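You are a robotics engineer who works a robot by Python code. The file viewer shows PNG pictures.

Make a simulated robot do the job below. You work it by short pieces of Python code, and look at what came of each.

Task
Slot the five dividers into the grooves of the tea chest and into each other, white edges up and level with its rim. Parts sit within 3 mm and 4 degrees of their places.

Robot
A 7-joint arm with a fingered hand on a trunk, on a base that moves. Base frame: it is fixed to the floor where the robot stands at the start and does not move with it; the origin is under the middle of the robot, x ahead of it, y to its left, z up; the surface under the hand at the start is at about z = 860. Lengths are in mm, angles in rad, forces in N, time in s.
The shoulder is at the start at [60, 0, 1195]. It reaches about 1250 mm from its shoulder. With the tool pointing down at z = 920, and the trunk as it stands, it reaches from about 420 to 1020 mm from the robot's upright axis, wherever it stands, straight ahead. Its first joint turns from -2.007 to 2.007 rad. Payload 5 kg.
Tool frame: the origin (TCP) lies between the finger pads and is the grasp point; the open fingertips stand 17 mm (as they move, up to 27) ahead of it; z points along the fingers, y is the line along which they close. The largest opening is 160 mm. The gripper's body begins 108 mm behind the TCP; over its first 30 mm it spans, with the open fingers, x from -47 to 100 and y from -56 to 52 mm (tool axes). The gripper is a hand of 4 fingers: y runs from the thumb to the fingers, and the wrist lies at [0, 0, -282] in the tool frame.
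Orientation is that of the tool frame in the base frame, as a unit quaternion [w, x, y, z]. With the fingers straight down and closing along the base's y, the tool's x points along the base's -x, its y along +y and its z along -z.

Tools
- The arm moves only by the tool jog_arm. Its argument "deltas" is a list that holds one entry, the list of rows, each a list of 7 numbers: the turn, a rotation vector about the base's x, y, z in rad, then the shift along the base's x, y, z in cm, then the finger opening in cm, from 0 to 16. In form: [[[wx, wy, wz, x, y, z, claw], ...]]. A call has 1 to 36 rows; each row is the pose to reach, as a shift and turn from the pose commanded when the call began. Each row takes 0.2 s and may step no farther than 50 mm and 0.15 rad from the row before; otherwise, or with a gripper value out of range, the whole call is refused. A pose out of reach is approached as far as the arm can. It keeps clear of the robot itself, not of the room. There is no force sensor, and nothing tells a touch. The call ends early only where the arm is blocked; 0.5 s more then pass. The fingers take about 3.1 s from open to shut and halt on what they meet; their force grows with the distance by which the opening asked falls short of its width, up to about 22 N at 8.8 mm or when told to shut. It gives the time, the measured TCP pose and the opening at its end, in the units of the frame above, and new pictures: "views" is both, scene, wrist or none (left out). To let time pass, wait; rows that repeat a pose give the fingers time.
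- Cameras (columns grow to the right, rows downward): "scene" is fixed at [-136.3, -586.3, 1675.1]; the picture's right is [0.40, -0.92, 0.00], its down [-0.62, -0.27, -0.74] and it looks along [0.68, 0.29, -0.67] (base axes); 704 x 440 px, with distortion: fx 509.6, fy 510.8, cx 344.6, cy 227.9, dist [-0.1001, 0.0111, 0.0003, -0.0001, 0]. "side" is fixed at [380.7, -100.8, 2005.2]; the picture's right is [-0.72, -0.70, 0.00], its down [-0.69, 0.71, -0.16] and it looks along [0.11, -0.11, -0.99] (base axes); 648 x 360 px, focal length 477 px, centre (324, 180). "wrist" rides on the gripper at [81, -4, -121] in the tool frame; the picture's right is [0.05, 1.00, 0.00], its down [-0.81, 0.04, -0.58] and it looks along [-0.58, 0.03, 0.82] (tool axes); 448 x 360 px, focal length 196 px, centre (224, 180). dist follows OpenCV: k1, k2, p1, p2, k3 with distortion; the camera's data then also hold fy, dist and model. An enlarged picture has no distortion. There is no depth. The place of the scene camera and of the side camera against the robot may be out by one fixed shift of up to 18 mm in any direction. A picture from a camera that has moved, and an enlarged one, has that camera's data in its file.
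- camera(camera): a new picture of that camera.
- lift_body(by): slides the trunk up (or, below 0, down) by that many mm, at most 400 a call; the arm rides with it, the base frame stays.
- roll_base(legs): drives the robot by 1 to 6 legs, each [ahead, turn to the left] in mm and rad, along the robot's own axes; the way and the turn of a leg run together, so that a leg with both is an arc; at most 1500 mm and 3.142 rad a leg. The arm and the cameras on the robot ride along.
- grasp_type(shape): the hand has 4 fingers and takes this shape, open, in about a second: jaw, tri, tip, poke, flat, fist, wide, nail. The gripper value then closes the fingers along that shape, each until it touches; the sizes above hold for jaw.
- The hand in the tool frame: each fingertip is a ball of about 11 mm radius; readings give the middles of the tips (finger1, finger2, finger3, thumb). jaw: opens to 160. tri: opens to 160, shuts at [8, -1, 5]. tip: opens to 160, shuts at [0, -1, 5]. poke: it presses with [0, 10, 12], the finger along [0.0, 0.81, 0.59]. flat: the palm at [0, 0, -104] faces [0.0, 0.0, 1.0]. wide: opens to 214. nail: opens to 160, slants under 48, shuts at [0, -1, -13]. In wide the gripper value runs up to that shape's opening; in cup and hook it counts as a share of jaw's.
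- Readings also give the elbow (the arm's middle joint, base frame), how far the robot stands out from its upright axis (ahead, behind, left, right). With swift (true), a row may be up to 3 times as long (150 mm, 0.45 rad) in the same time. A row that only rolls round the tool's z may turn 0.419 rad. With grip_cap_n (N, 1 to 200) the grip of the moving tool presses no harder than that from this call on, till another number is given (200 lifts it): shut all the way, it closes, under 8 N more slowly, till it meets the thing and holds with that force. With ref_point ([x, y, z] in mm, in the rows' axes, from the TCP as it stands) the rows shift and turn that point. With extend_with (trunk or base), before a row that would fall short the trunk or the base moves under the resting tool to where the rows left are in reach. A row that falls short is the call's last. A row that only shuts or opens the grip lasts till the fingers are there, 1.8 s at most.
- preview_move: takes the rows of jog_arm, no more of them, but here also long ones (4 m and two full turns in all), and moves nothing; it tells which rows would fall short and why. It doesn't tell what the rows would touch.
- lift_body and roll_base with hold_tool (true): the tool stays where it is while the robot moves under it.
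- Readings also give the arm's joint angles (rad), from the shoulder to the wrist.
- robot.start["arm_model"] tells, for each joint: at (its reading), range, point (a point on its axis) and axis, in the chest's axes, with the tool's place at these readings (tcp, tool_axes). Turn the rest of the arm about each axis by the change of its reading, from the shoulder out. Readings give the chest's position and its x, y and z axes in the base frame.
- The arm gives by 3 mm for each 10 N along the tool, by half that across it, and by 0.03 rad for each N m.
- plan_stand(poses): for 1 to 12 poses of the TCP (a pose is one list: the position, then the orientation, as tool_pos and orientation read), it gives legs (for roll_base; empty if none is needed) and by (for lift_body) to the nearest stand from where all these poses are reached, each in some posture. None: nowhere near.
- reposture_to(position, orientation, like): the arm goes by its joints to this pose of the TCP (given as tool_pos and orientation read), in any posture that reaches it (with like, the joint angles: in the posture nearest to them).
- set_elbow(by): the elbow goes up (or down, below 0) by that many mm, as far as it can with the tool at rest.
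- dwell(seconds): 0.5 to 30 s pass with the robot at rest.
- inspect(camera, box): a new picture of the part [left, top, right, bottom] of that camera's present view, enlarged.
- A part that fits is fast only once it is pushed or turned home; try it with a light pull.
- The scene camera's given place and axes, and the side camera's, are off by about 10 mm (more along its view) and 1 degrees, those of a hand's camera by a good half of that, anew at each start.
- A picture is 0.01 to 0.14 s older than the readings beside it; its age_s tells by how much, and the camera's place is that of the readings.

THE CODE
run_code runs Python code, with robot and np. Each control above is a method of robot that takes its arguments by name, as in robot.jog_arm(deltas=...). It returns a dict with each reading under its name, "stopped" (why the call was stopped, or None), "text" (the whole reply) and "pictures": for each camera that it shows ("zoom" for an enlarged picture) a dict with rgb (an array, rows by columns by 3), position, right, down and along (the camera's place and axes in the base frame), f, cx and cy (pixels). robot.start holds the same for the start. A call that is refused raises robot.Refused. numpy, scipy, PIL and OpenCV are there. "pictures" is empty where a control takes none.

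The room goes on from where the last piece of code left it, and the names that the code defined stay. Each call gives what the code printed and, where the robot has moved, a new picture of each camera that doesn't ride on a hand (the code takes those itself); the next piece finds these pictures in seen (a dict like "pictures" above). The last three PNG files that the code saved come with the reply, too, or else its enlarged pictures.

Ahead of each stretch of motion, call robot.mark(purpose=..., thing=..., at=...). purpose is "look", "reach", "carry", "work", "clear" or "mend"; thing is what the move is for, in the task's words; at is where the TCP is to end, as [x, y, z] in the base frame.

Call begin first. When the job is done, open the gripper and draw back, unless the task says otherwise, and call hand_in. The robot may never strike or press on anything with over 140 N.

Request:
begin()

```text
The code runs in /workdir/runs/start0.
clock: 0.0
tool_pos: [558.8, -307.3, 1207.0]
orientation: [0.0, 0.0, 1.0, 0.001]
finger_gap: 160.1
shape: jaw
fingertips: [[30.0, 90.1, 7.2], [0.0, 90.2, 7.0], [-29.5, 90.4, 7.0], [-0.1, -92.1, 4.0]]
joint angles: [0.796, 0.248, 0.284, 1.826, -0.077, 1.079, -2.053]
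elbow: [181.8, -106.9, 1668.7]
trunk travel left (down, up): [-550.0, 440.0]
robot x, y, heading: [2.2, 2.6, -0.0]
stands out: [623.0, 310.0, 350.0, 416.0]
chest position: [0.6, 0.2, 1195.3]
chest axes: [[1.0, 0.0, -0.0001], [0.0, 1.0, 0.0], [0.0001, 0.0, 1.0]]
at 0 s; pictures: scene, side
```

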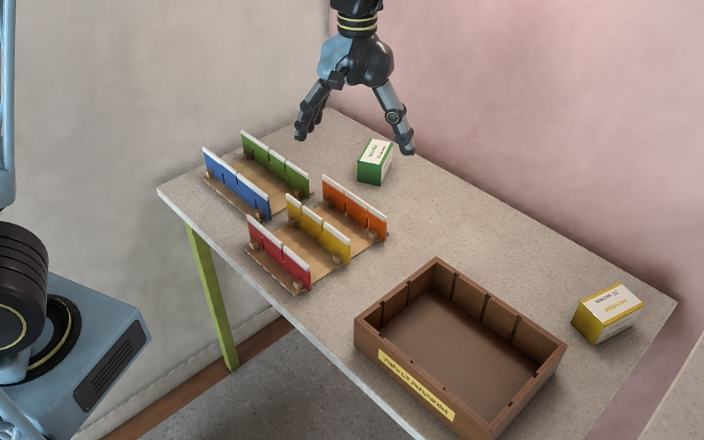

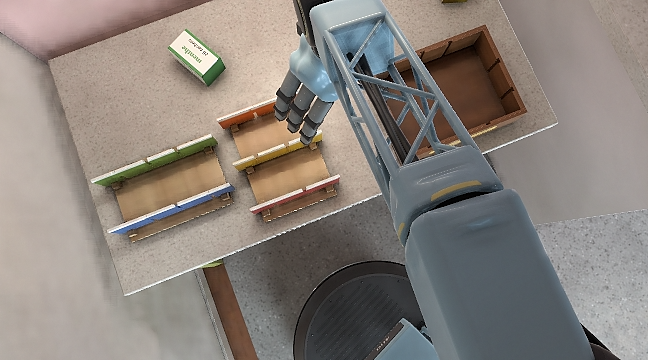

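```python
from PIL import Image
import cv2
print(robot.start.keys())
for k,v in robot.start.items():
    if k not in('pictures','text'): print(k,v)
for k,p in robot.start['pictures'].items():
    print(k,{a:b for a,b in p.items() if a!='rgb'})
r=robot.inspect(camera='scene',box=[190,115,400,300]);z1=r['pictures']['zoom'];print({a:b for a,b in z1.items() if a!='rgb'},z1['rgb'].shape)
r=robot.inspect(camera='scene',box=[340,240,580,440]);z2=r['pictures']['zoom']
r=robot.inspect(camera='side',box=[80,90,350,260]);z3=r['pictures']['zoom']
```

```text
dict_keys(['stopped', 'text', 'clock', 'tool_pos', 'orientation', 'finger_gap', 'shape', 'fingertips', 'joint angles', 'elbow', 'trunk travel left (down, up)', 'robot x, y, heading', 'stands out', 'chest position', 'chest axes', 'pictures', 'arm_model'])
stopped None
clock 0.0
tool_pos [558.8, -307.3, 1207.0]
orientation [0.0, 0.0, 1.0, 0.001]
finger_gap 160.1
shape jaw
fingertips [[30.0, 90.1, 7.2], [0.0, 90.2, 7.0], [-29.5, 90.4, 7.0], [-0.1, -92.1, 4.0]]
joint angles [0.796, 0.248, 0.284, 1.826, -0.077, 1.079, -2.053]
elbow [181.8, -106.9, 1668.7]
trunk travel left (down, up) [-550.0, 440.0]
robot x, y, heading [2.2, 2.6, -0.0]
stands out [623.0, 310.0, 350.0, 416.0]
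chest position [0.6, 0.2, 1195.3]
chest axes [[1.0, 0.0, -0.0001], [0.0, 1.0, 0.0], [0.0001, 0.0, 1.0]]
arm_model {'at': [0.79552, 0.24784, 0.28536, 1.82579, -0.07697, 1.07896, -2.05303], 'range': [[-1.95477, 1.95477], [-0.31416, 2.70526], [-2.56563, 2.56563], [0.03491, 2.56563], [-2.86234, 2.86234], [-2.00713, 2.00713], [-3.00197, 3.00197]], 'point': [[59.9, 0.1, -99.9], [59.9, 0.1, 0.1], [85.6, -26.2, 145.3], [182.4, -107.6, 473.9], [314.1, -180.2, 442.2], [558.9, -308.1, 294.3], [558.9, -308.0, 224.3]], 'axis': [[0.0001, 0.0, -1.0], [0.7142, 0.6999, 0.0], [0.1716, -0.1751, 0.9695], [0.4944, 0.8665, 0.069], [0.7813, -0.4082, -0.4721], [0.4636, 0.886, 0.0012], [0.0007, 0.0009, -1.0]], 'slides': [False, False, False, False, False, False, False], 'tcp': [559.1, -307.8, 12.6], 'tool_axes': [[-1.0, -0.0001, -0.0007], [-0.0001, 1.0, 0.0009], [0.0007, 0.0009, -1.0]]}
scene {'position': array([-136.3, -586.3, 1675.1]), 'right': array([ 0.3965, -0.918 ,  0.    ]), 'down': array([-0.619 , -0.2673, -0.7385]), 'along': array([ 0.6779,  0.2928, -0.6743]), 'f': 509.6, 'cx': 344.6, 'cy': 227.9, 'fy': 510.8, 'dist': array([-1.001e-01,  1.110e-02,  3.000e-04, -1.000e-04,  0.000e+00]), 'model': 'radial', 'age_s': 0.084}
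wrist {'position': array([ 478.9, -312.5, 1327.8]), 'right': array([-0.0527,  0.9987,  0.0016]), 'down': array([0.815 , 0.0421, 0.5779]), 'along': array([ 0.577 ,  0.0317, -0.8161]), 'f': 196.1, 'cx': 224.0, 'cy': 180.0, 'age_s': 0.045}
side {'position': array([ 380.7, -100.8, 2005.2]), 'right': array([-0.7164, -0.6977,  0.    ]), 'down': array([-0.6889,  0.7075, -0.1577]), 'along': array([ 0.11  , -0.113 , -0.9875]), 'f': 476.8, 'cx': 324.0, 'cy': 180.0, 'age_s': 0.074}
{'position': array([-136.3, -586.3, 1675.1]), 'right': array([ 0.3965, -0.918 ,  0.    ]), 'down': array([-0.619 , -0.2673, -0.7385]), 'along': array([ 0.6779,  0.2928, -0.6743]), 'f': 1202.8, 'cx': 471.2, 'cy': 269.7, 'age_s': 0.084} (442, 704, 3)
at 0 s; pictures: 002_zoom.png, 003_zoom.png, 004_zoom.png
```

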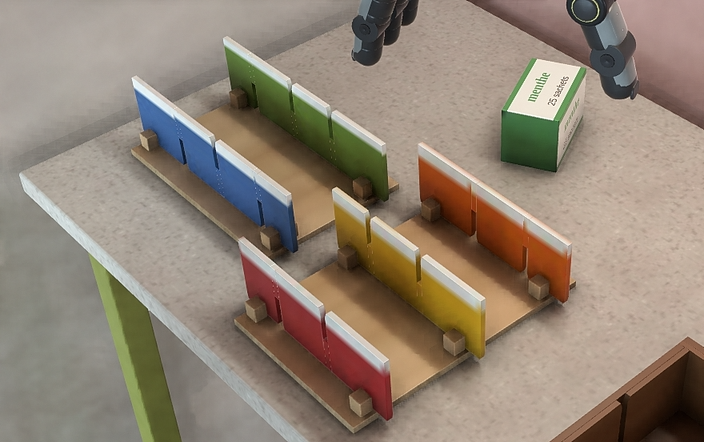

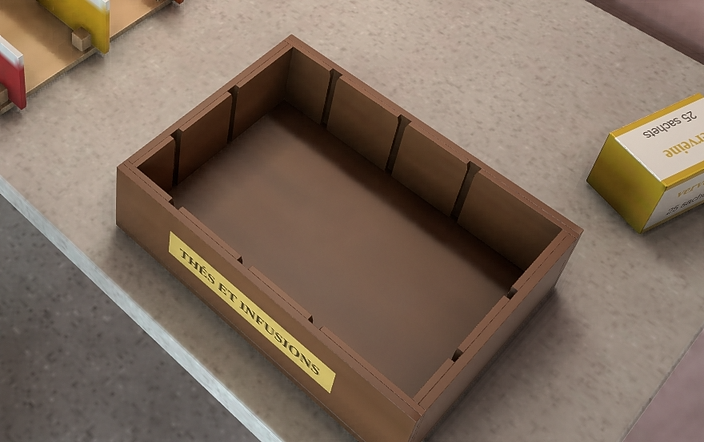

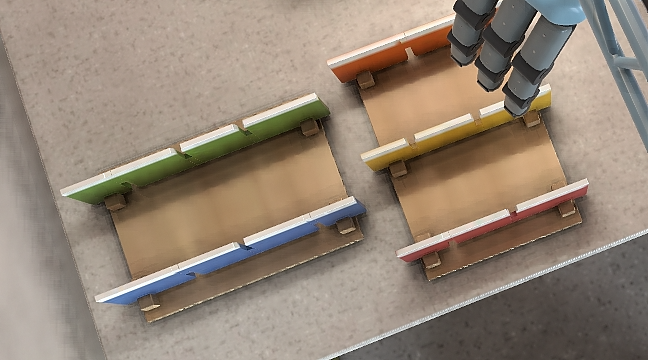

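```python
Z={}
def zoom(name,cam,box):
    r=robot.inspect(camera=cam,box=box);Z[name]=r['pictures']['zoom'];return Z[name]
zoom('s_long','scene',[195,120,320,230]);
zoom('s_short','scene',[238,190,358,300]);
zoom('s_or','scene',[280,165,400,275]);
```

```text
at 0 s; pictures: 005_zoom.png, 006_zoom.png, 007_zoom.png
```

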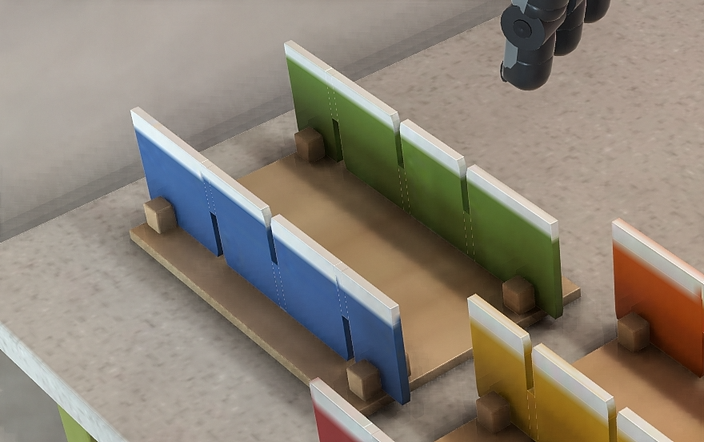

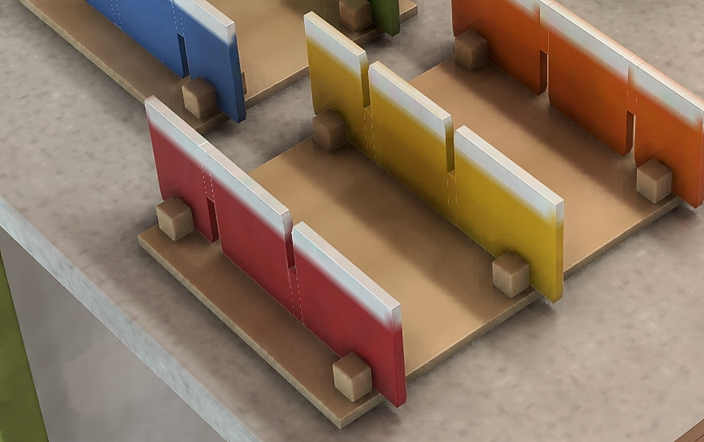

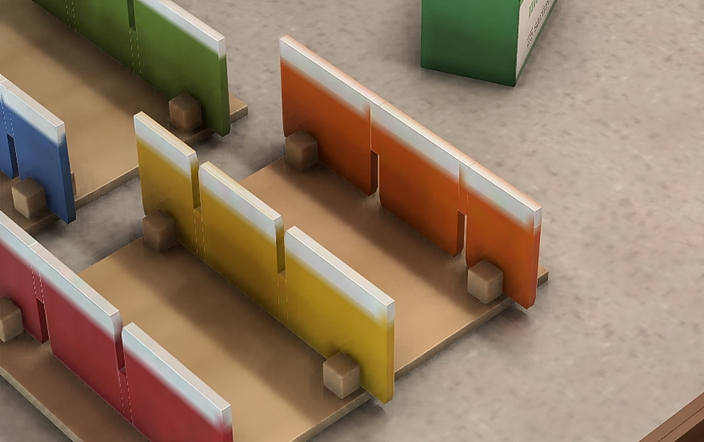

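```python
zoom('t_long','side',[85,125,245,250]);
zoom('t_short','side',[205,90,350,230]);
zoom('t_chest','side',[390,15,540,165]);
```

```text
at 0 s; pictures: 008_zoom.png, 009_zoom.png, 010_zoom.png
```

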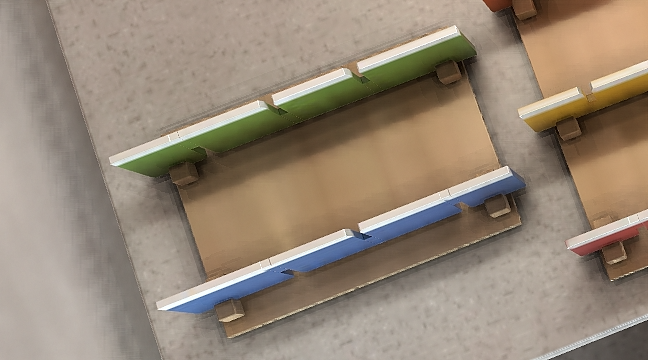

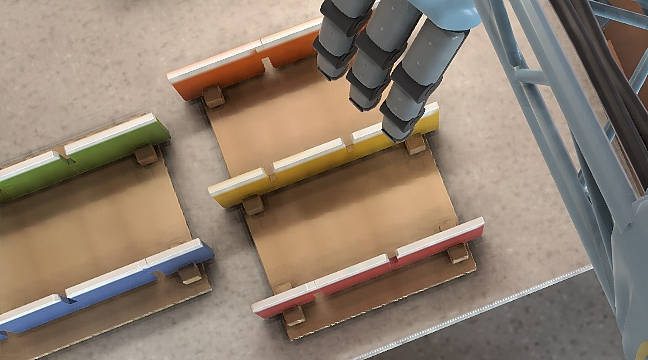

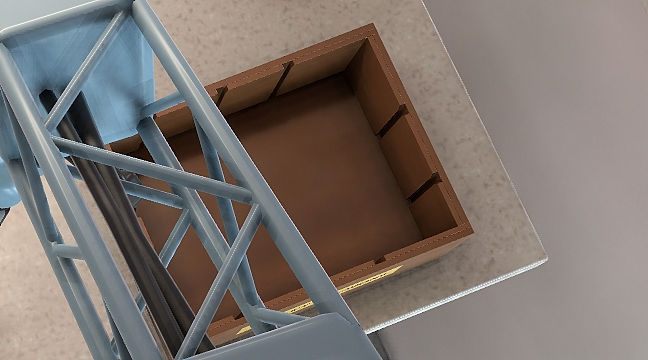

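```python
def ray(p,u,v):
    if 'dist' in p and p.get('dist') is not None:
        K=np.array([[p['f'],0,p['cx']],[0,p.get('fy',p['f']),p['cy']],[0,0,1]])
        x,y=cv2.undistortPoints(np.array([[[u,v]]],float),K,np.array(p['dist']))[0,0]
    else:
        x,y=(u-p['cx'])/p['f'],(v-p['cy'])/p.get('fy',p['f'])
    d=np.array(p['along'])+x*np.array(p['right'])+y*np.array(p['down'])
    return np.array(p['position'],float),d/np.linalg.norm(d)
def onz(p,u,v,z):
    o,d=ray(p,u,v);return o+d*(z-o[2])/d[2]
def tri(*obs):
    A=np.zeros((3,3));b=np.zeros(3);R=[]
    for p,u,v in obs:
        o,d=ray(p,u,v);M=np.eye(3)-np.outer(d,d);A+=M;b+=M@o;R.append((o,M))
    X=np.linalg.solve(A,b)
    return X,[round(float(np.linalg.norm(M@(X-o))),1) for o,M in R]
def proj(p,X):
    X=np.atleast_2d(X)-p['position']
    c=np.stack([X@p['right'],X@p['down'],X@p['along']],1)
    x,y=c[:,0]/c[:,2],c[:,1]/c[:,2]
    if 'dist' in p:
        k1,k2,p1,p2,k3=p['dist'];r2=x*x+y*y;g=1+k1*r2+k2*r2*r2+k3*r2**3
        x,y=x*g+2*p1*x*y+p2*(r2+2*x*x),y*g+p1*(r2+2*y*y)+2*p2*x*y
    return np.stack([p['cx']+p['f']*x,p['cy']+p.get('fy',p['f'])*y],1)
np.set_printoptions(precision=1,suppress=True,linewidth=160)
for n,a,b in [('gL',('s_long',289,42),('t_long',110,160)),('gR',('s_long',556,222),('t_long',457,28)),
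 ('bL',('s_long',136,108),('t_long',157,304)),('bR',('s_long',397,306),('t_long',509,169)),
 ('rL',('s_short',150,97),('t_short',252,307)),('rR',('s_short',397,307),('t_short',483,219)),
 ('yL',('s_short',308,13),('t_short',208,189)),('yR',('s_short',560,203),('t_short',438,104)),
 ('oL',('s_or',284,37),('t_short',167,76))]:
    print(n,*tri((Z[a[0]],a[1],a[2]),(Z[b[0]],b[1],b[2])))
Z['s_chest']=z2;Z['s_all']=z1;Z['t_all']=z3
print('chest far-right',*tri((z2,583,231),(Z['t_chest'],373,23)))
print('chest near-right',*tri((z2,420,413),(Z['t_chest'],473,232)))
for uv in [(292,35),(583,231),(420,413),(117,166)]: print(onz(z2,*uv,940))
print('table corner',*tri((robot.start['pictures']['scene'],157,187),(robot.start['pictures']['side'],126,294)))
print('table corner',*tri((robot.start['pictures']['scene'],329,108),(robot.start['pictures']['side'],49,61)))
w=robot.start['pictures']['wrist']
Image.fromarray(w['rgb']).resize((896,720),Image.LANCZOS).save('w0.png')
```

```text
gL [875.7 154.6 929.5] [8.0, 8.0]
gR [ 755.1 -111.6  935. ] [7.5, 7.5]
bL [764.5 204.2 928.9] [7.5, 7.5]
bR [643.9 -62.3 934.5] [6.4, 6.4]
rL [568.6 -53.2 935. ] [6.9, 6.9]
rR [ 478.4 -250.3  936.6] [6.5, 6.5]
yL [671.3 -98.5 934.6] [8.0, 8.0]
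yR [ 579.3 -296.3  937.5] [7.4, 7.4]
oL [ 772.4 -144.7  934.8] [8.0, 8.0]
chest far-right [ 481.7 -751.2  942.1] [7.5, 7.5]
chest near-right [ 273.2 -656.9  948.7] [4.1, 4.1]
[ 597.7 -471.3  940. ]
[ 477.2 -745.2  940. ]
[ 275.1 -654.4  940. ]
[ 389.  -377.9  940. ]
table corner [650.2 294.8 847. ] [6.8, 6.8]
table corner [1221.9   45.1  846. ] [11.0, 11.0]
at 0 s; pictures: w0.png
```

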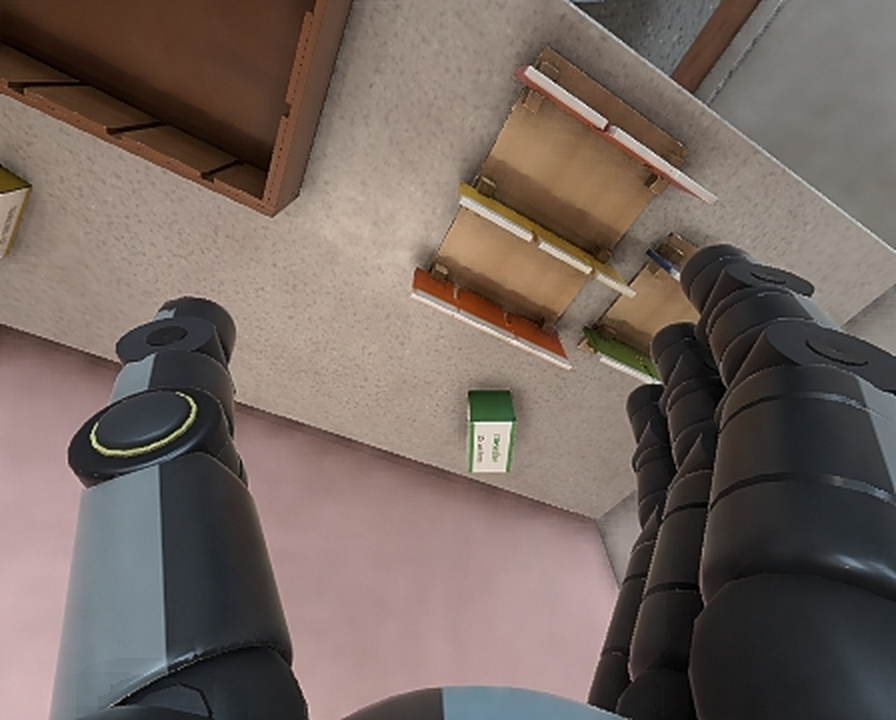

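```python
import time
def mosaic(cam,box,k=6):
    # stitched, undistorted enlargement; returns a picture dict
    W,H={'scene':(704,440),'side':(648,360),'wrist':(448,360)}[cam]
    tw,th=W/k,H/k
    tiles=[]
    nx=max(1,int(np.ceil((box[2]-box[0])/(tw*0.9))));ny=max(1,int(np.ceil((box[3]-box[1])/(th*0.9))))
    xs=np.linspace(box[0],box[2]-tw,nx) if nx>1 else [min(max(0,(box[0]+box[2]-tw)/2),W-tw)]
    ys=np.linspace(box[1],box[3]-th,ny) if ny>1 else [min(max(0,(box[1]+box[3]-th)/2),H-th)]
    for y in ys:
        for x in xs:
            tiles.append(robot.inspect(camera=cam,box=[float(x),float(y),float(x+tw),float(y+th)])['pictures']['zoom'])
    f=np.mean([t['f'] for t in tiles])
    ext=np.array([[(0-t['cx'])/t['f'],(0-t['cy'])/t['f'],(t['rgb'].shape[1]-t['cx'])/t['f'],(t['rgb'].shape[0]-t['cy'])/t['f']] for t in tiles])
    x0,y0=ext[:,0].min(),ext[:,1].min();x1,y1=ext[:,2].max(),ext[:,3].max()
    Wm,Hm=int((x1-x0)*f),int((y1-y0)*f);cx,cy=-x0*f,-y0*f
    acc=np.zeros((Hm,Wm,3),np.float32);ws=np.zeros((Hm,Wm),np.float32)
    for t in tiles:
        s=f/t['f'];M=np.array([[s,0,cx-s*t['cx']+0.5*s-0.5],[0,s,cy-s*t['cy']+0.5*s-0.5]])
        h,w=t['rgb'].shape[:2]
        wt=np.minimum.outer(np.minimum(np.arange(h)+.1,h-.9-np.arange(h)),np.minimum(np.arange(w)+.1,w-.9-np.arange(w))).astype(np.float32).clip(0,20)
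        wi=cv2.warpAffine(wt,M,(Wm,Hm));acc+=cv2.warpAffine(t['rgb'].astype(np.float32),M,(Wm,Hm),flags=cv2.INTER_CUBIC,borderMode=cv2.BORDER_REPLICATE)*wi[...,None];ws+=wi
    p={k_:tiles[0][k_] for k_ in('position','right','down','along')}
    p.update(f=f,cx=cx,cy=cy,rgb=(acc/np.maximum(ws,1e-6)[...,None]).clip(0,255).astype(np.uint8),cam=cam,tiles=tiles)
    return p
t0=time.time()
Z['S_chest']=mosaic('scene',[345,245,580,440])
print(time.time()-t0,[(t['f'],t['cx'],t['cy'],t['rgb'].shape) for t in Z['S_chest']['tiles']])
Image.fromarray(Z['S_chest']['rgb']).save('S_chest.png');print(Z['S_chest']['rgb'].shape)
```

```text
6.8630712032318115 [(3031.3, -2.3, -100.5, (442, 704, 3)), (2988.4, -347.6, -97.8, (442, 704, 3)), (2925.2, -682.0, -93.9, (442, 704, 3)), (2989.9, 0.5, -456.9, (442, 704, 3)), (2954.8, -343.4, -452.6, (442, 704, 3)), (2895.7, -676.7, -444.2, (442, 704, 3)), (2920.6, 5.3, -799.3, (442, 704, 3)), (2870.6, -329.1, -787.1, (442, 704, 3)), (2809.8, -653.8, -773.4, (442, 704, 3))]
(1174, 1422, 3)
at 0 s; pictures: S_chest.png
```

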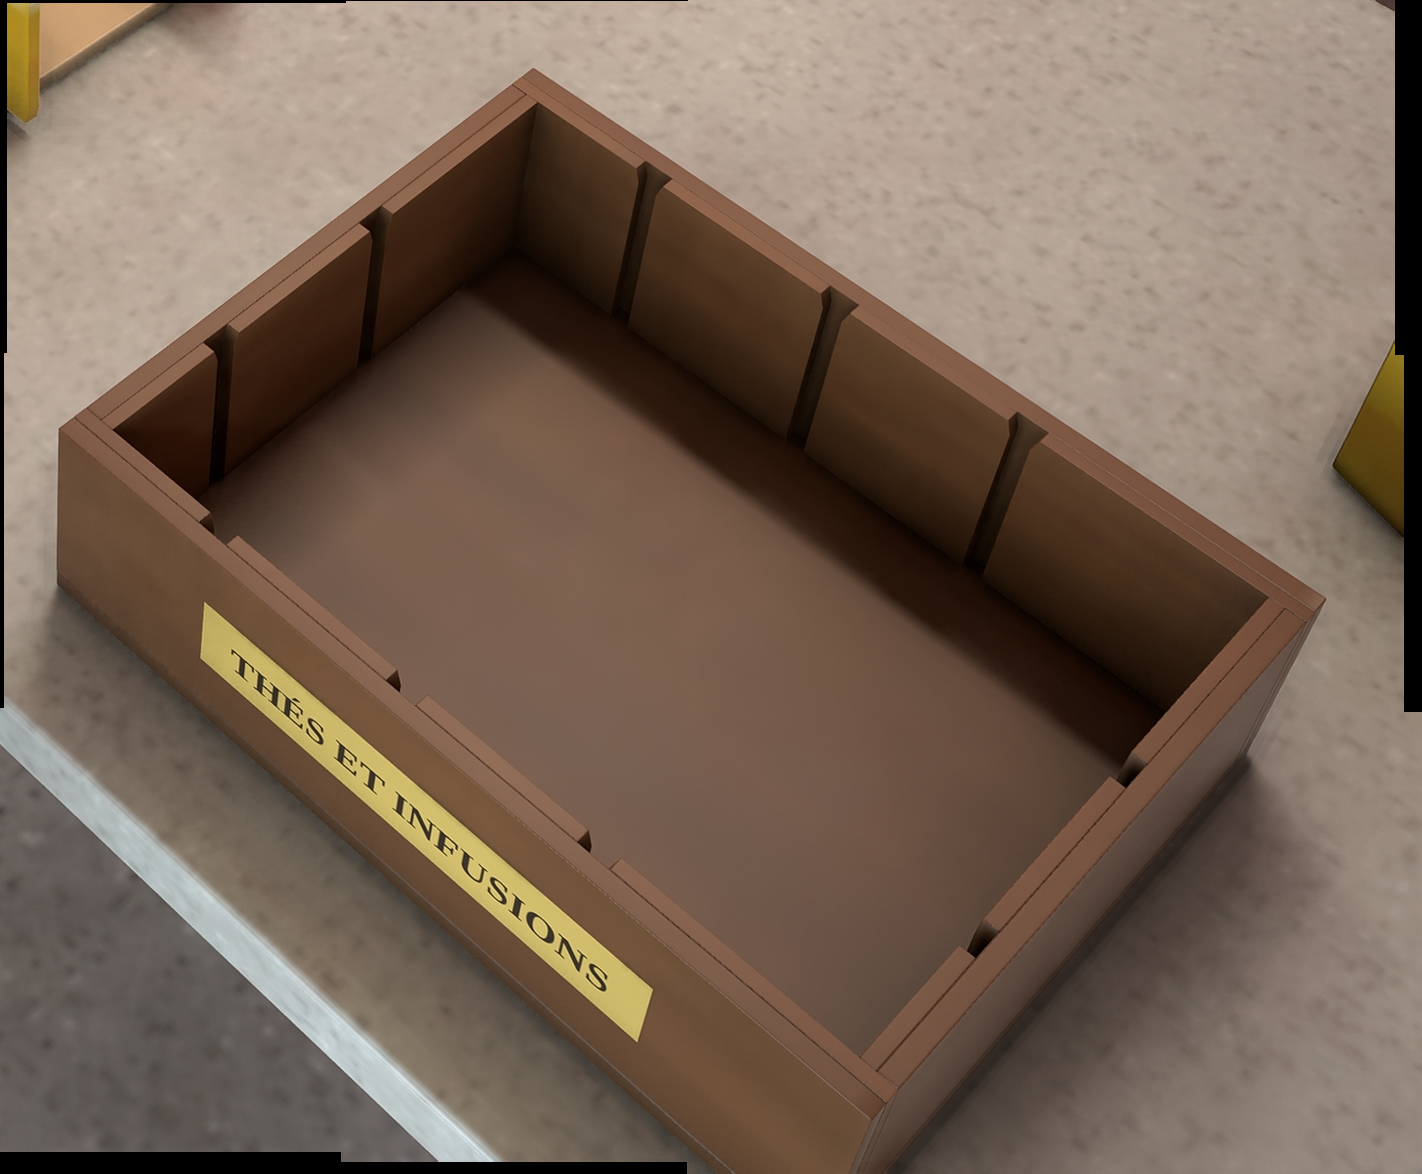

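```python
Z['S_rack']=mosaic('scene',[192,120,400,300])
Z['T_rack']=mosaic('side',[85,92,348,248])
Z['T_chest']=mosaic('side',[385,18,535,168])
for n in ['S_rack','T_rack','T_chest']:
    Image.fromarray(Z[n]['rgb']).save(n+'.png');print(Z[n]['rgb'].shape)
```

```text
(1084, 1250, 3)
(936, 1578, 3)
(900, 900, 3)
at 0 s; pictures: S_rack.png, T_rack.png, T_chest.png
```

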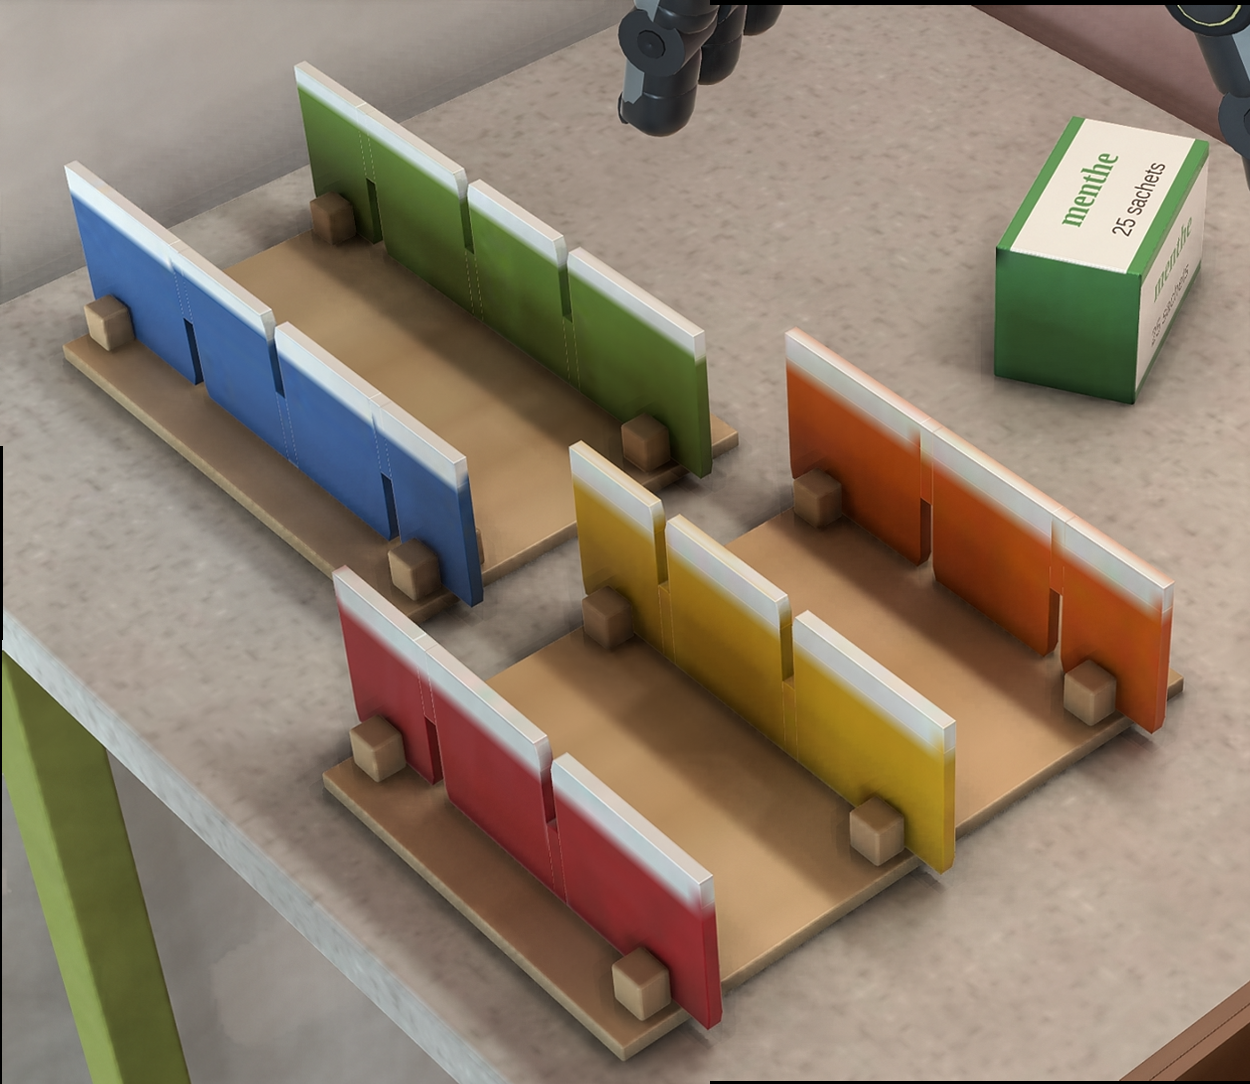

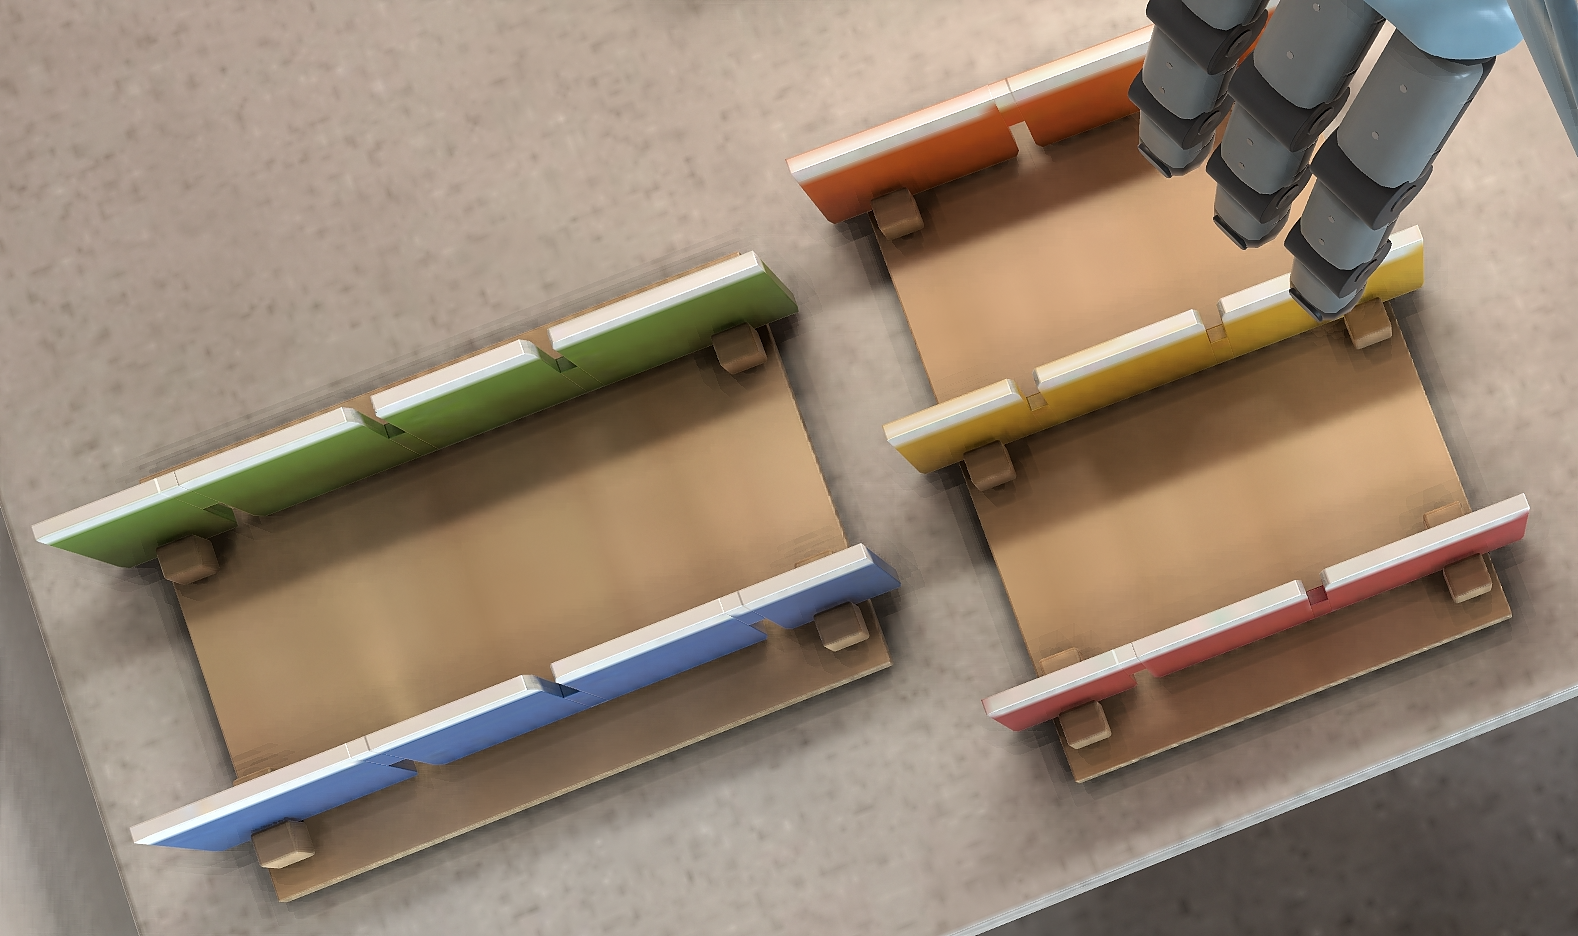

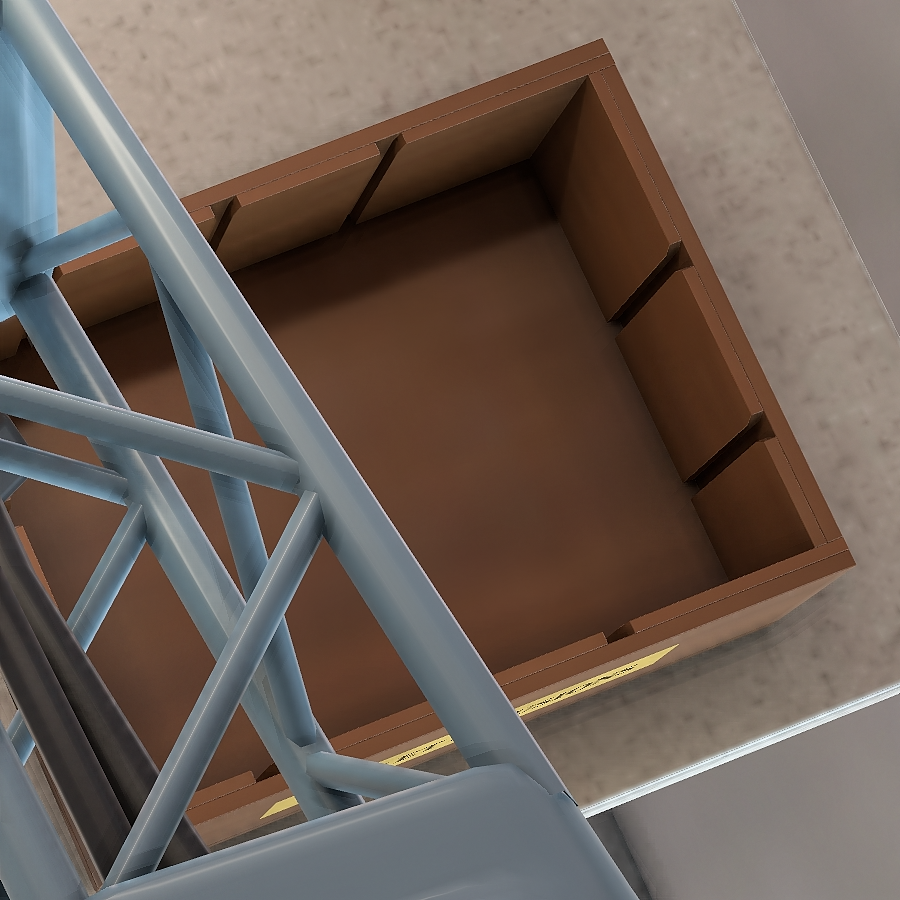

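```python
Z['W0']=mosaic('wrist',[0,0,370,200],k=4)
Z['S_hand']=mosaic('scene',[280,20,430,170])
Z['T_hand']=mosaic('side',[262,40,350,152])
for n in ['W0','S_hand','T_hand']:
    Image.fromarray(Z[n]['rgb']).save(n+'.png');print(Z[n]['rgb'].shape)
```

```text
(800, 1480, 3)
(903, 909, 3)
(672, 647, 3)
at 0 s; pictures: W0.png, S_hand.png, T_hand.png
```

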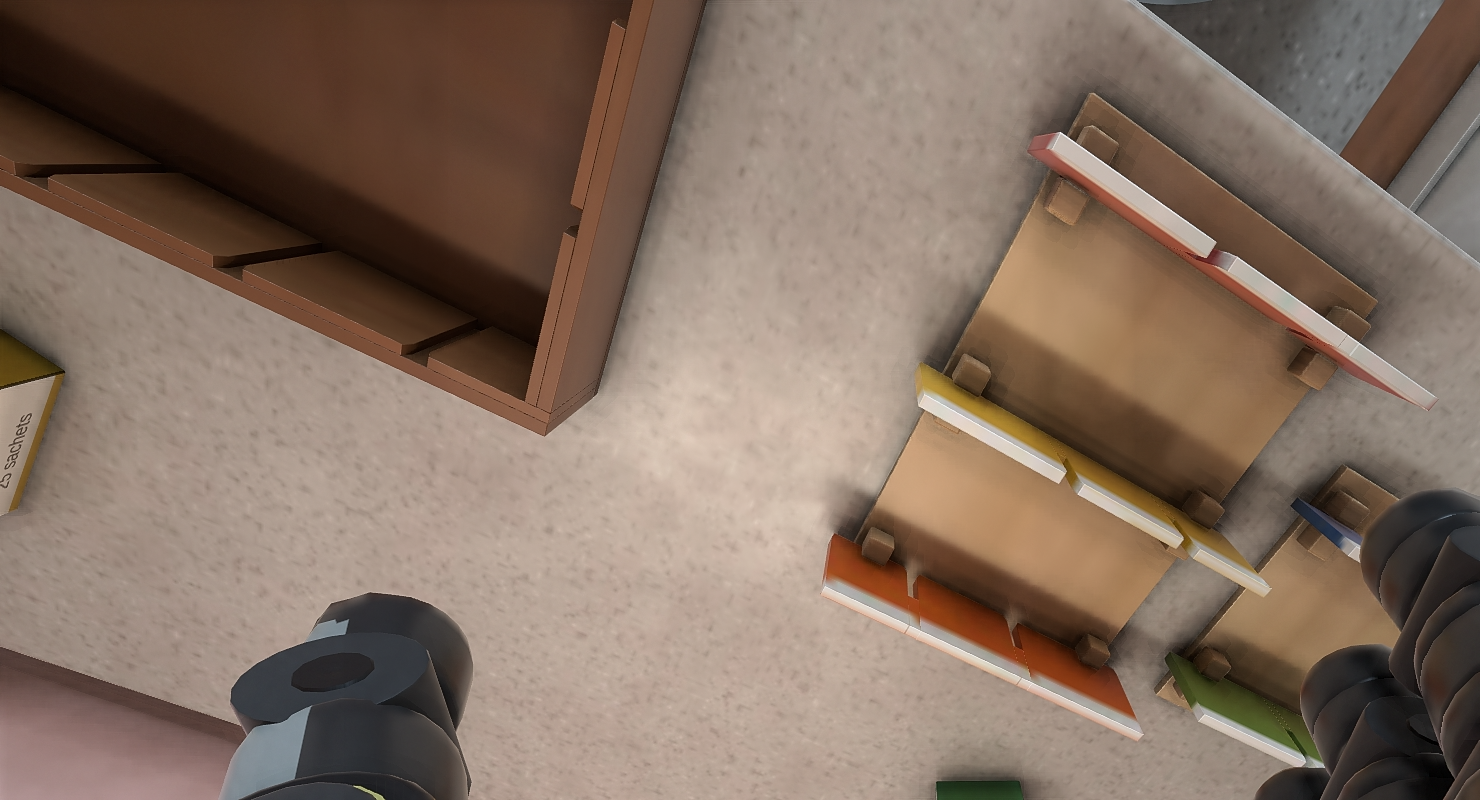

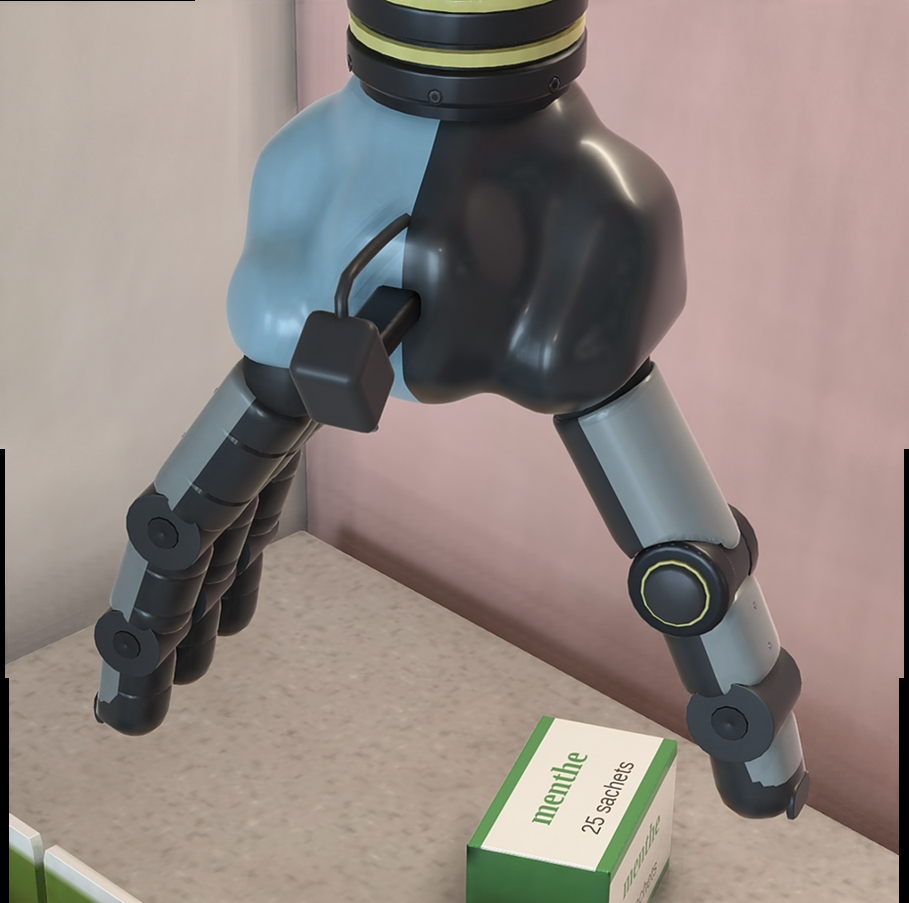

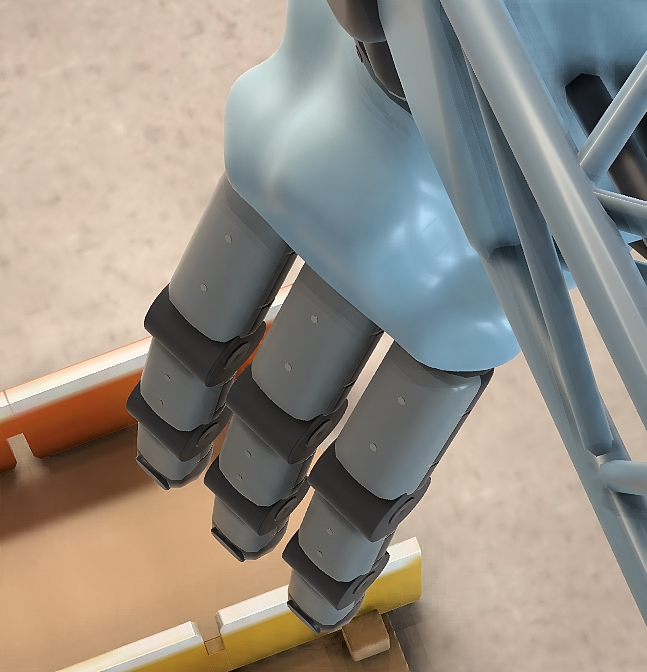

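```python
src=r'''
import numpy as np, cv2
from scipy.spatial.transform import Rotation as Rot
from scipy.optimize import least_squares
from scipy.ndimage import map_coordinates, gaussian_filter
from PIL import Image, ImageDraw
def rv(v): return Rot.from_rotvec(np.asarray(v,float)).as_matrix()
def Rz(a): c,s=np.cos(a),np.sin(a);return np.array([[c,-s,0],[s,c,0],[0,0,1.]])
def orth(M):
    U,_,Vt=np.linalg.svd(M);return U@Vt
P={};PR={}   # values, priors (mean, sigma)
def add(n,v,s):
    P[n]=float(v);PR[n]=(float(v),float(s))
def add6(n,st,sr):
    for a in 'xyz': add(n+'.t'+a,0,st);add(n+'.r'+a,0,sr)
def get6(P,n): return np.array([P[n+'.t'+a] for a in 'xyz']),rv([P[n+'.r'+a] for a in 'xyz'])
V={}
def campose(P,name):
    p=V[name];R=p['R0'];o=p['o0']
    t,D=get6(P,p['cam']);o=o+R@t;R=R@D
    if p['cam']=='wrist':
        t,D=get6(P,'n_'+p['stop']);o=o+t;R=D@R
    return o,R
def addview(name,p,cam,stop=None):
    q=dict(rgb=p['rgb'],f=p['f'],cx=p['cx'],cy=p['cy'],cam=cam,stop=stop,o0=np.array(p['position'],float),R0=orth(np.stack([p['right'],p['down'],p['along']],1)))
    if cam=='wrist' and 'n_'+stop+'.tx' not in P: add6('n_'+stop,0.4,0.0012)
    V[name]=q
def prj(P,name,X,pose=None):
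    o,R=pose if pose is not None else campose(P,name);p=V[name];c=(np.atleast_2d(X)-o)@R
    return np.stack([p['cx']-.5+p['f']*c[:,0]/c[:,2],p['cy']-.5+p['f']*c[:,1]/c[:,2]],1)
def vray(P,name,u,v):
    o,R=campose(P,name);p=V[name];d=R@np.array([(u+.5-p['cx'])/p['f'],(v+.5-p['cy'])/p['f'],1]);return o,d/np.linalg.norm(d)
def vonz(P,name,u,v,z):
    o,d=vray(P,name,u,v);return o+d*(z-o[2])/d[2]
# objects: frame x along the length, y across, z up, origin at the top's middle
def objpose(P,n):
    R=Rz(P[n+'.yaw'])@rv([0,P[n+'.pitch'],0])@rv([P[n+'.roll'],0,0])
    return np.array([P[n+'.x'],P[n+'.y'],P[n+'.z']]),R
def addobj(n,x,y,z,yaw,sroll=0.05,spitch=0.05):
    add(n+'.x',x,50);add(n+'.y',y,50);add(n+'.z',z,50);add(n+'.yaw',yaw,.2);add(n+'.roll',0,sroll);add(n+'.pitch',0,spitch)
def W(P,n,L):
    o,R=objpose(P,n);return np.atleast_2d(L)@R.T+o
'''
open('vis.py','w').write(src);exec(src)
add6('scene',12,0.02);add6('side',12,0.02);add6('wrist',5,0.01)
for n in ['S_chest','S_rack','S_hand']: addview(n,Z[n],'scene')
for n in ['T_chest','T_rack','T_hand']: addview(n,Z[n],'side')
addview('W0',Z['W0'],'wrist','0')
yaw0=np.radians(-114.3)
addobj('C',435,-562,940,yaw0,1e-4,1e-4)
for n,v in dict(Lo=300,Wo=228,w1=6,w2=6,s1=-90,s2=-14,s3=57,t1=-50,t2=23,gm=13,gw=8,gf=6,Hc=76,Hi=70,LL=290,LS=216,th=7,H=70,sm=12,sw=8,sf=4).items(): add(n,v,20)
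for n,(x,y) in dict(g=(815,21),b=(704,71),r=(523,-152),y=(625,-197),o=(727,-243)).items(): addobj(n+'0',x,y,935,yaw0,0.05,2e-4)
PTS=[]  # (view, function of P -> world point, u, v, sigma)
def cpt(a,b,inner=False,z=0):
    return lambda P:W(P,'C',[a*(P['Lo']/2-inner*(P['w1']+P['w2'])),b*(P['Wo']/2-inner*(P['w1']+P['w2'])),z if z==0 else -P[z]])[0]
def dpt(n,a,b,z=0):
    Ln='LL' if n[0] in 'gb' else 'LS'
    return lambda P:W(P,n,[a*P[Ln]/2,b*P['th']/2,-z*P['H']])[0]
def gpt(k,side,e,back):
    return lambda P:W(P,'C',[P['s%d'%k]+e*P['gm']/2,side*(P['Wo']/2-P['w1']-(0 if back else P['w2'])),0])[0]
def hpt(k,side,e,back):
    return lambda P:W(P,'C',[side*(P['Lo']/2-P['w1']-(0 if back else P['w2'])),P['t%d'%k]+e*P['gm']/2,0])[0]
def A(v,f,u,w,s=1.5): PTS.append((v,f,u,w,s))
A('S_chest',cpt(-1,1),533.5,68);A('S_chest',cpt(1,1),1326,600);A('S_chest',cpt(1,-1),873,1119);A('S_chest',cpt(-1,-1),59,429)
A('S_chest',cpt(-1,1,1),538,102);A('S_chest',cpt(1,1,1),1269,598);A('S_chest',cpt(1,-1,1),861,1057);A('S_chest',cpt(-1,-1,1),113,430)
A('S_chest',cpt(-1,-1,0,'Hc'),57,583,3);A('S_chest',cpt(1,1,0,'Hc'),1247,757,3);A('S_chest',cpt(-1,1,1,'Hi'),516,249,3)
for k,q in {1:[(645,161),(672,179)],2:[(830,286),(859,305)],3:[(1016,411),(1049,433)]}.items():
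    A('S_chest',gpt(k,1,-1,1),*q[0]);A('S_chest',gpt(k,1,1,1),*q[1])
A('S_chest',hpt(1,-1,-1,1),204,342);A('S_chest',hpt(1,-1,1,1),227,324);A('S_chest',hpt(2,-1,-1,1),360,223);A('S_chest',hpt(2,-1,1,1),382,206)
A('S_chest',hpt(1,1,-1,1),974,958);A('S_chest',hpt(1,1,1,1),998,931);A('S_chest',hpt(2,1,-1,1),1125,787);A('S_chest',hpt(2,1,1,1),1146,763)
A('T_chest',cpt(1,1),603,39);A('T_chest',cpt(1,-1),856,565);A('T_chest',cpt(1,1,1),588,75);A('T_chest',cpt(1,-1,1),814,547)
A('T_chest',gpt(3,1,1,1),401,134);A('T_chest',hpt(2,1,1,1),681,240);A('T_chest',hpt(1,1,1,1),763,410)
A('W0',cpt(-1,1),545,436);A('W0',cpt(-1,1,1),525,401);A('W0',cpt(-1,1,0,'Hc'),597,394,3)
A('W0',gpt(1,1,1,1),402,355);A('W0',gpt(1,1,-1,1),426,366);A('W0',gpt(2,1,1,1),213,267);A('W0',gpt(2,1,-1,1),242,280);A('W0',gpt(3,1,1,1),15,175);A('W0',gpt(3,1,-1,1),48,190)
for n,q in dict(g0=[(295,66),(304,61),(695,335),(704,329)],b0=[(65,166),(75,161),(455,463),(466,457)],r0=[(333,571),(344,565),(701,883),(713,876)],y0=[(570,446),(581,441),(945,727),(956,720)],o0=[(786,332),(795,327),(1164,587),(1174,581)]).items():
    for (a,b),uv in zip([(-1,-1),(-1,1),(1,-1),(1,1)],q): A('S_rack',dpt(n,a,b),*uv)
for n,q in dict(g0=[(37,538),(32,526),(759,263),(753,251)],b0=[(136,841),(131,828),(868,556),(862,544)],r0=[(988,714),(982,701),(1529,506),(1524,493)],y0=[(890,438),(884,426),(1422,238),(1417,226)],o0=[(792,172),(786,160)]).items():
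    for (a,b),uv in zip([(-1,-1),(-1,1),(1,-1),(1,1)],q): A('T_rack',dpt(n,a,b),*uv)
for n,q in dict(r0=[(1437,398),(1429,410),(1059,132),(1049,146)],y0=[(1271,588),(1264,597),(925,391),(918,403)],o0=[(1144,733),(1139,741),(827,585),(822,595)]).items():
    for (a,b),uv in zip([(-1,-1),(-1,1),(1,-1),(1,1)],q): A('W0',dpt(n,a,b),*uv)
A('S_rack',dpt('r0',1,-1,1),708,1031,4);A('S_rack',dpt('y0',1,-1,1),942,875,4);A('S_rack',dpt('b0',1,-1,1),472,607,4);A('S_rack',dpt('g0',1,-1,1),702,478,4)
tp=np.array(robot.start['tool_pos']);Rt=np.diag([-1,1,-1.])
tips=tp+np.array(robot.start['fingertips'])@Rt.T
A('S_hand',lambda P:tips[0],134,704,4);A('S_hand',lambda P:tips[3],755,780,5);A('S_hand',lambda P:tips[1],184,654,4);A('S_hand',lambda P:tips[2],231,606,4)
A('T_hand',lambda P:tips[0],324,600,5);A('T_hand',lambda P:tips[1],248,528,5);A('T_hand',lambda P:tips[2],173,456,5)
EXTRA=[lambda P:np.array([(P[n+'.z']-P['y0.z'])/0.1 for n in['g0','b0','r0','o0']]),lambda P:np.array([(P['C.z']-P['Hc']-860)/5])]
def solve_pts():
    names=list(P);x0=np.array([P[n] for n in names]);mu=np.array([PR[n][0] for n in names]);sg=np.array([PR[n][1] for n in names])
    def res(x):
        Q=dict(zip(names,x));cp={v:campose(Q,v) for v in V}
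        return np.concatenate([(prj(Q,v,f(Q),cp[v])[0]-[u,w])/s for v,f,u,w,s in PTS]+[e(Q) for e in EXTRA]+[(x-mu)/sg])
    r=least_squares(res,x0,x_scale=sg,loss='soft_l1');P.update(zip(names,r.x));return r
r=solve_pts()
rr=r.fun[:2*len(PTS)].reshape(-1,2)
for (v,f,u,w,s),e in zip(PTS,rr):
    if np.abs(e).max()>1.3: print(v,u,w,e*s)
print({k:round(v,4 if abs(v)<3 else 1) for k,v in P.items()})
```

```text
T_rack 890 438 [-2.   0.6]
W0 1429 410 [-0.3 -2.2]
W0 1049 146 [2.8 0.6]
W0 925 391 [-1.   2.6]
S_hand 231 606 [-9.4  2.1]
{'scene.tx': np.float64(0.1226), 'scene.rx': np.float64(0.0025), 'scene.ty': np.float64(1.8512), 'scene.ry': np.float64(-0.0002), 'scene.tz': np.float64(-3.9), 'scene.rz': np.float64(0.0032), 'side.tx': np.float64(8.4), 'side.rx': np.float64(-0.0063), 'side.ty': np.float64(6.7), 'side.ry': np.float64(-0.0026), 'side.tz': np.float64(8.7), 'side.rz': np.float64(-0.0045), 'wrist.tx': np.float64(-2.3818), 'wrist.rx': np.float64(-0.0006), 'wrist.ty': np.float64(0.9578), 'wrist.ry': np.float64(0.0105), 'wrist.tz': np.float64(-0.4224), 'wrist.rz': np.float64(0.0005), 'n_0.tx': np.float64(0.0041), 'n_0.rx': np.float64(0.0001), 'n_0.ty': np.float64(-0.0136), 'n_0.ry': np.float64(-0.0), 'n_0.tz': np.float64(0.0057), 'n_0.rz': np.float64(0.0001), 'C.x': np.float64(429.5), 'C.y': np.float64(-562.5), 'C.z': np.float64(943.7), 'C.yaw': np.float64(-1.9868), 'C.roll': np.float64(-0.0), 'C.pitch': np.float64(0.0), 'Lo': np.float64(300.0), 'Wo': np.float64(229.5), 'w1': np.float64(6.9), 'w2': np.float64(4.8), 's1': np.float64(-90.2), 's2': np.float64(-15.0), 's3': np.float64(54.9), 't1': np.float64(-52.2), 't2': np.float64(22.1), 'gm': np.float64(11.1), 'gw': np.float64(8.0), 'gf': np.float64(6.0), 'Hc': np.float64(83.6), 'Hi': np.float64(76.4), 'LL': np.float64(284.7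), 'LS': np.float64(214.2), 'th': np.float64(5.2), 'H': np.float64(73.9), 'sm': np.float64(12.0), 'sw': np.float64(8.0), 'sf': np.float64(4.0), 'g0.x': np.float64(797.8), 'g0.y': np.float64(19.5), 'g0.z': np.float64(944.3), 'g0.yaw': np.float64(-1.9863), 'g0.roll': np.float64(-0.0074), 'g0.pitch': np.float64(-0.0), 'b0.x': np.float64(687.5), 'b0.y': np.float64(67.9), 'b0.z': np.float64(944.3), 'b0.yaw': np.float64(-1.9859), 'b0.roll': np.float64(-0.0095), 'b0.pitch': np.float64(-0.0), 'r0.x': np.float64(512.1), 'r0.y': np.float64(-150.6), 'r0.z': np.float64(944.3), 'r0.yaw': np.float64(-1.9956), 'r0.roll': np.float64(-0.0179), 'r0.pitch': np.float64(0.0), 'y0.x': np.float64(612.4), 'y0.y': np.float64(-196.1), 'y0.z': np.float64(944.3), 'y0.yaw': np.float64(-1.9973), 'y0.roll': np.float64(-0.0107), 'y0.pitch': np.float64(-0.0), 'o0.x': np.float64(712.7), 'o0.y': np.float64(-241.2), 'o0.z': np.float64(944.3), 'o0.yaw': np.float64(-1.9974), 'o0.roll': np.float64(0.0071), 'o0.pitch': np.float64(-0.0)}
at 0 s; pictures: none, as the robot has not moved
```

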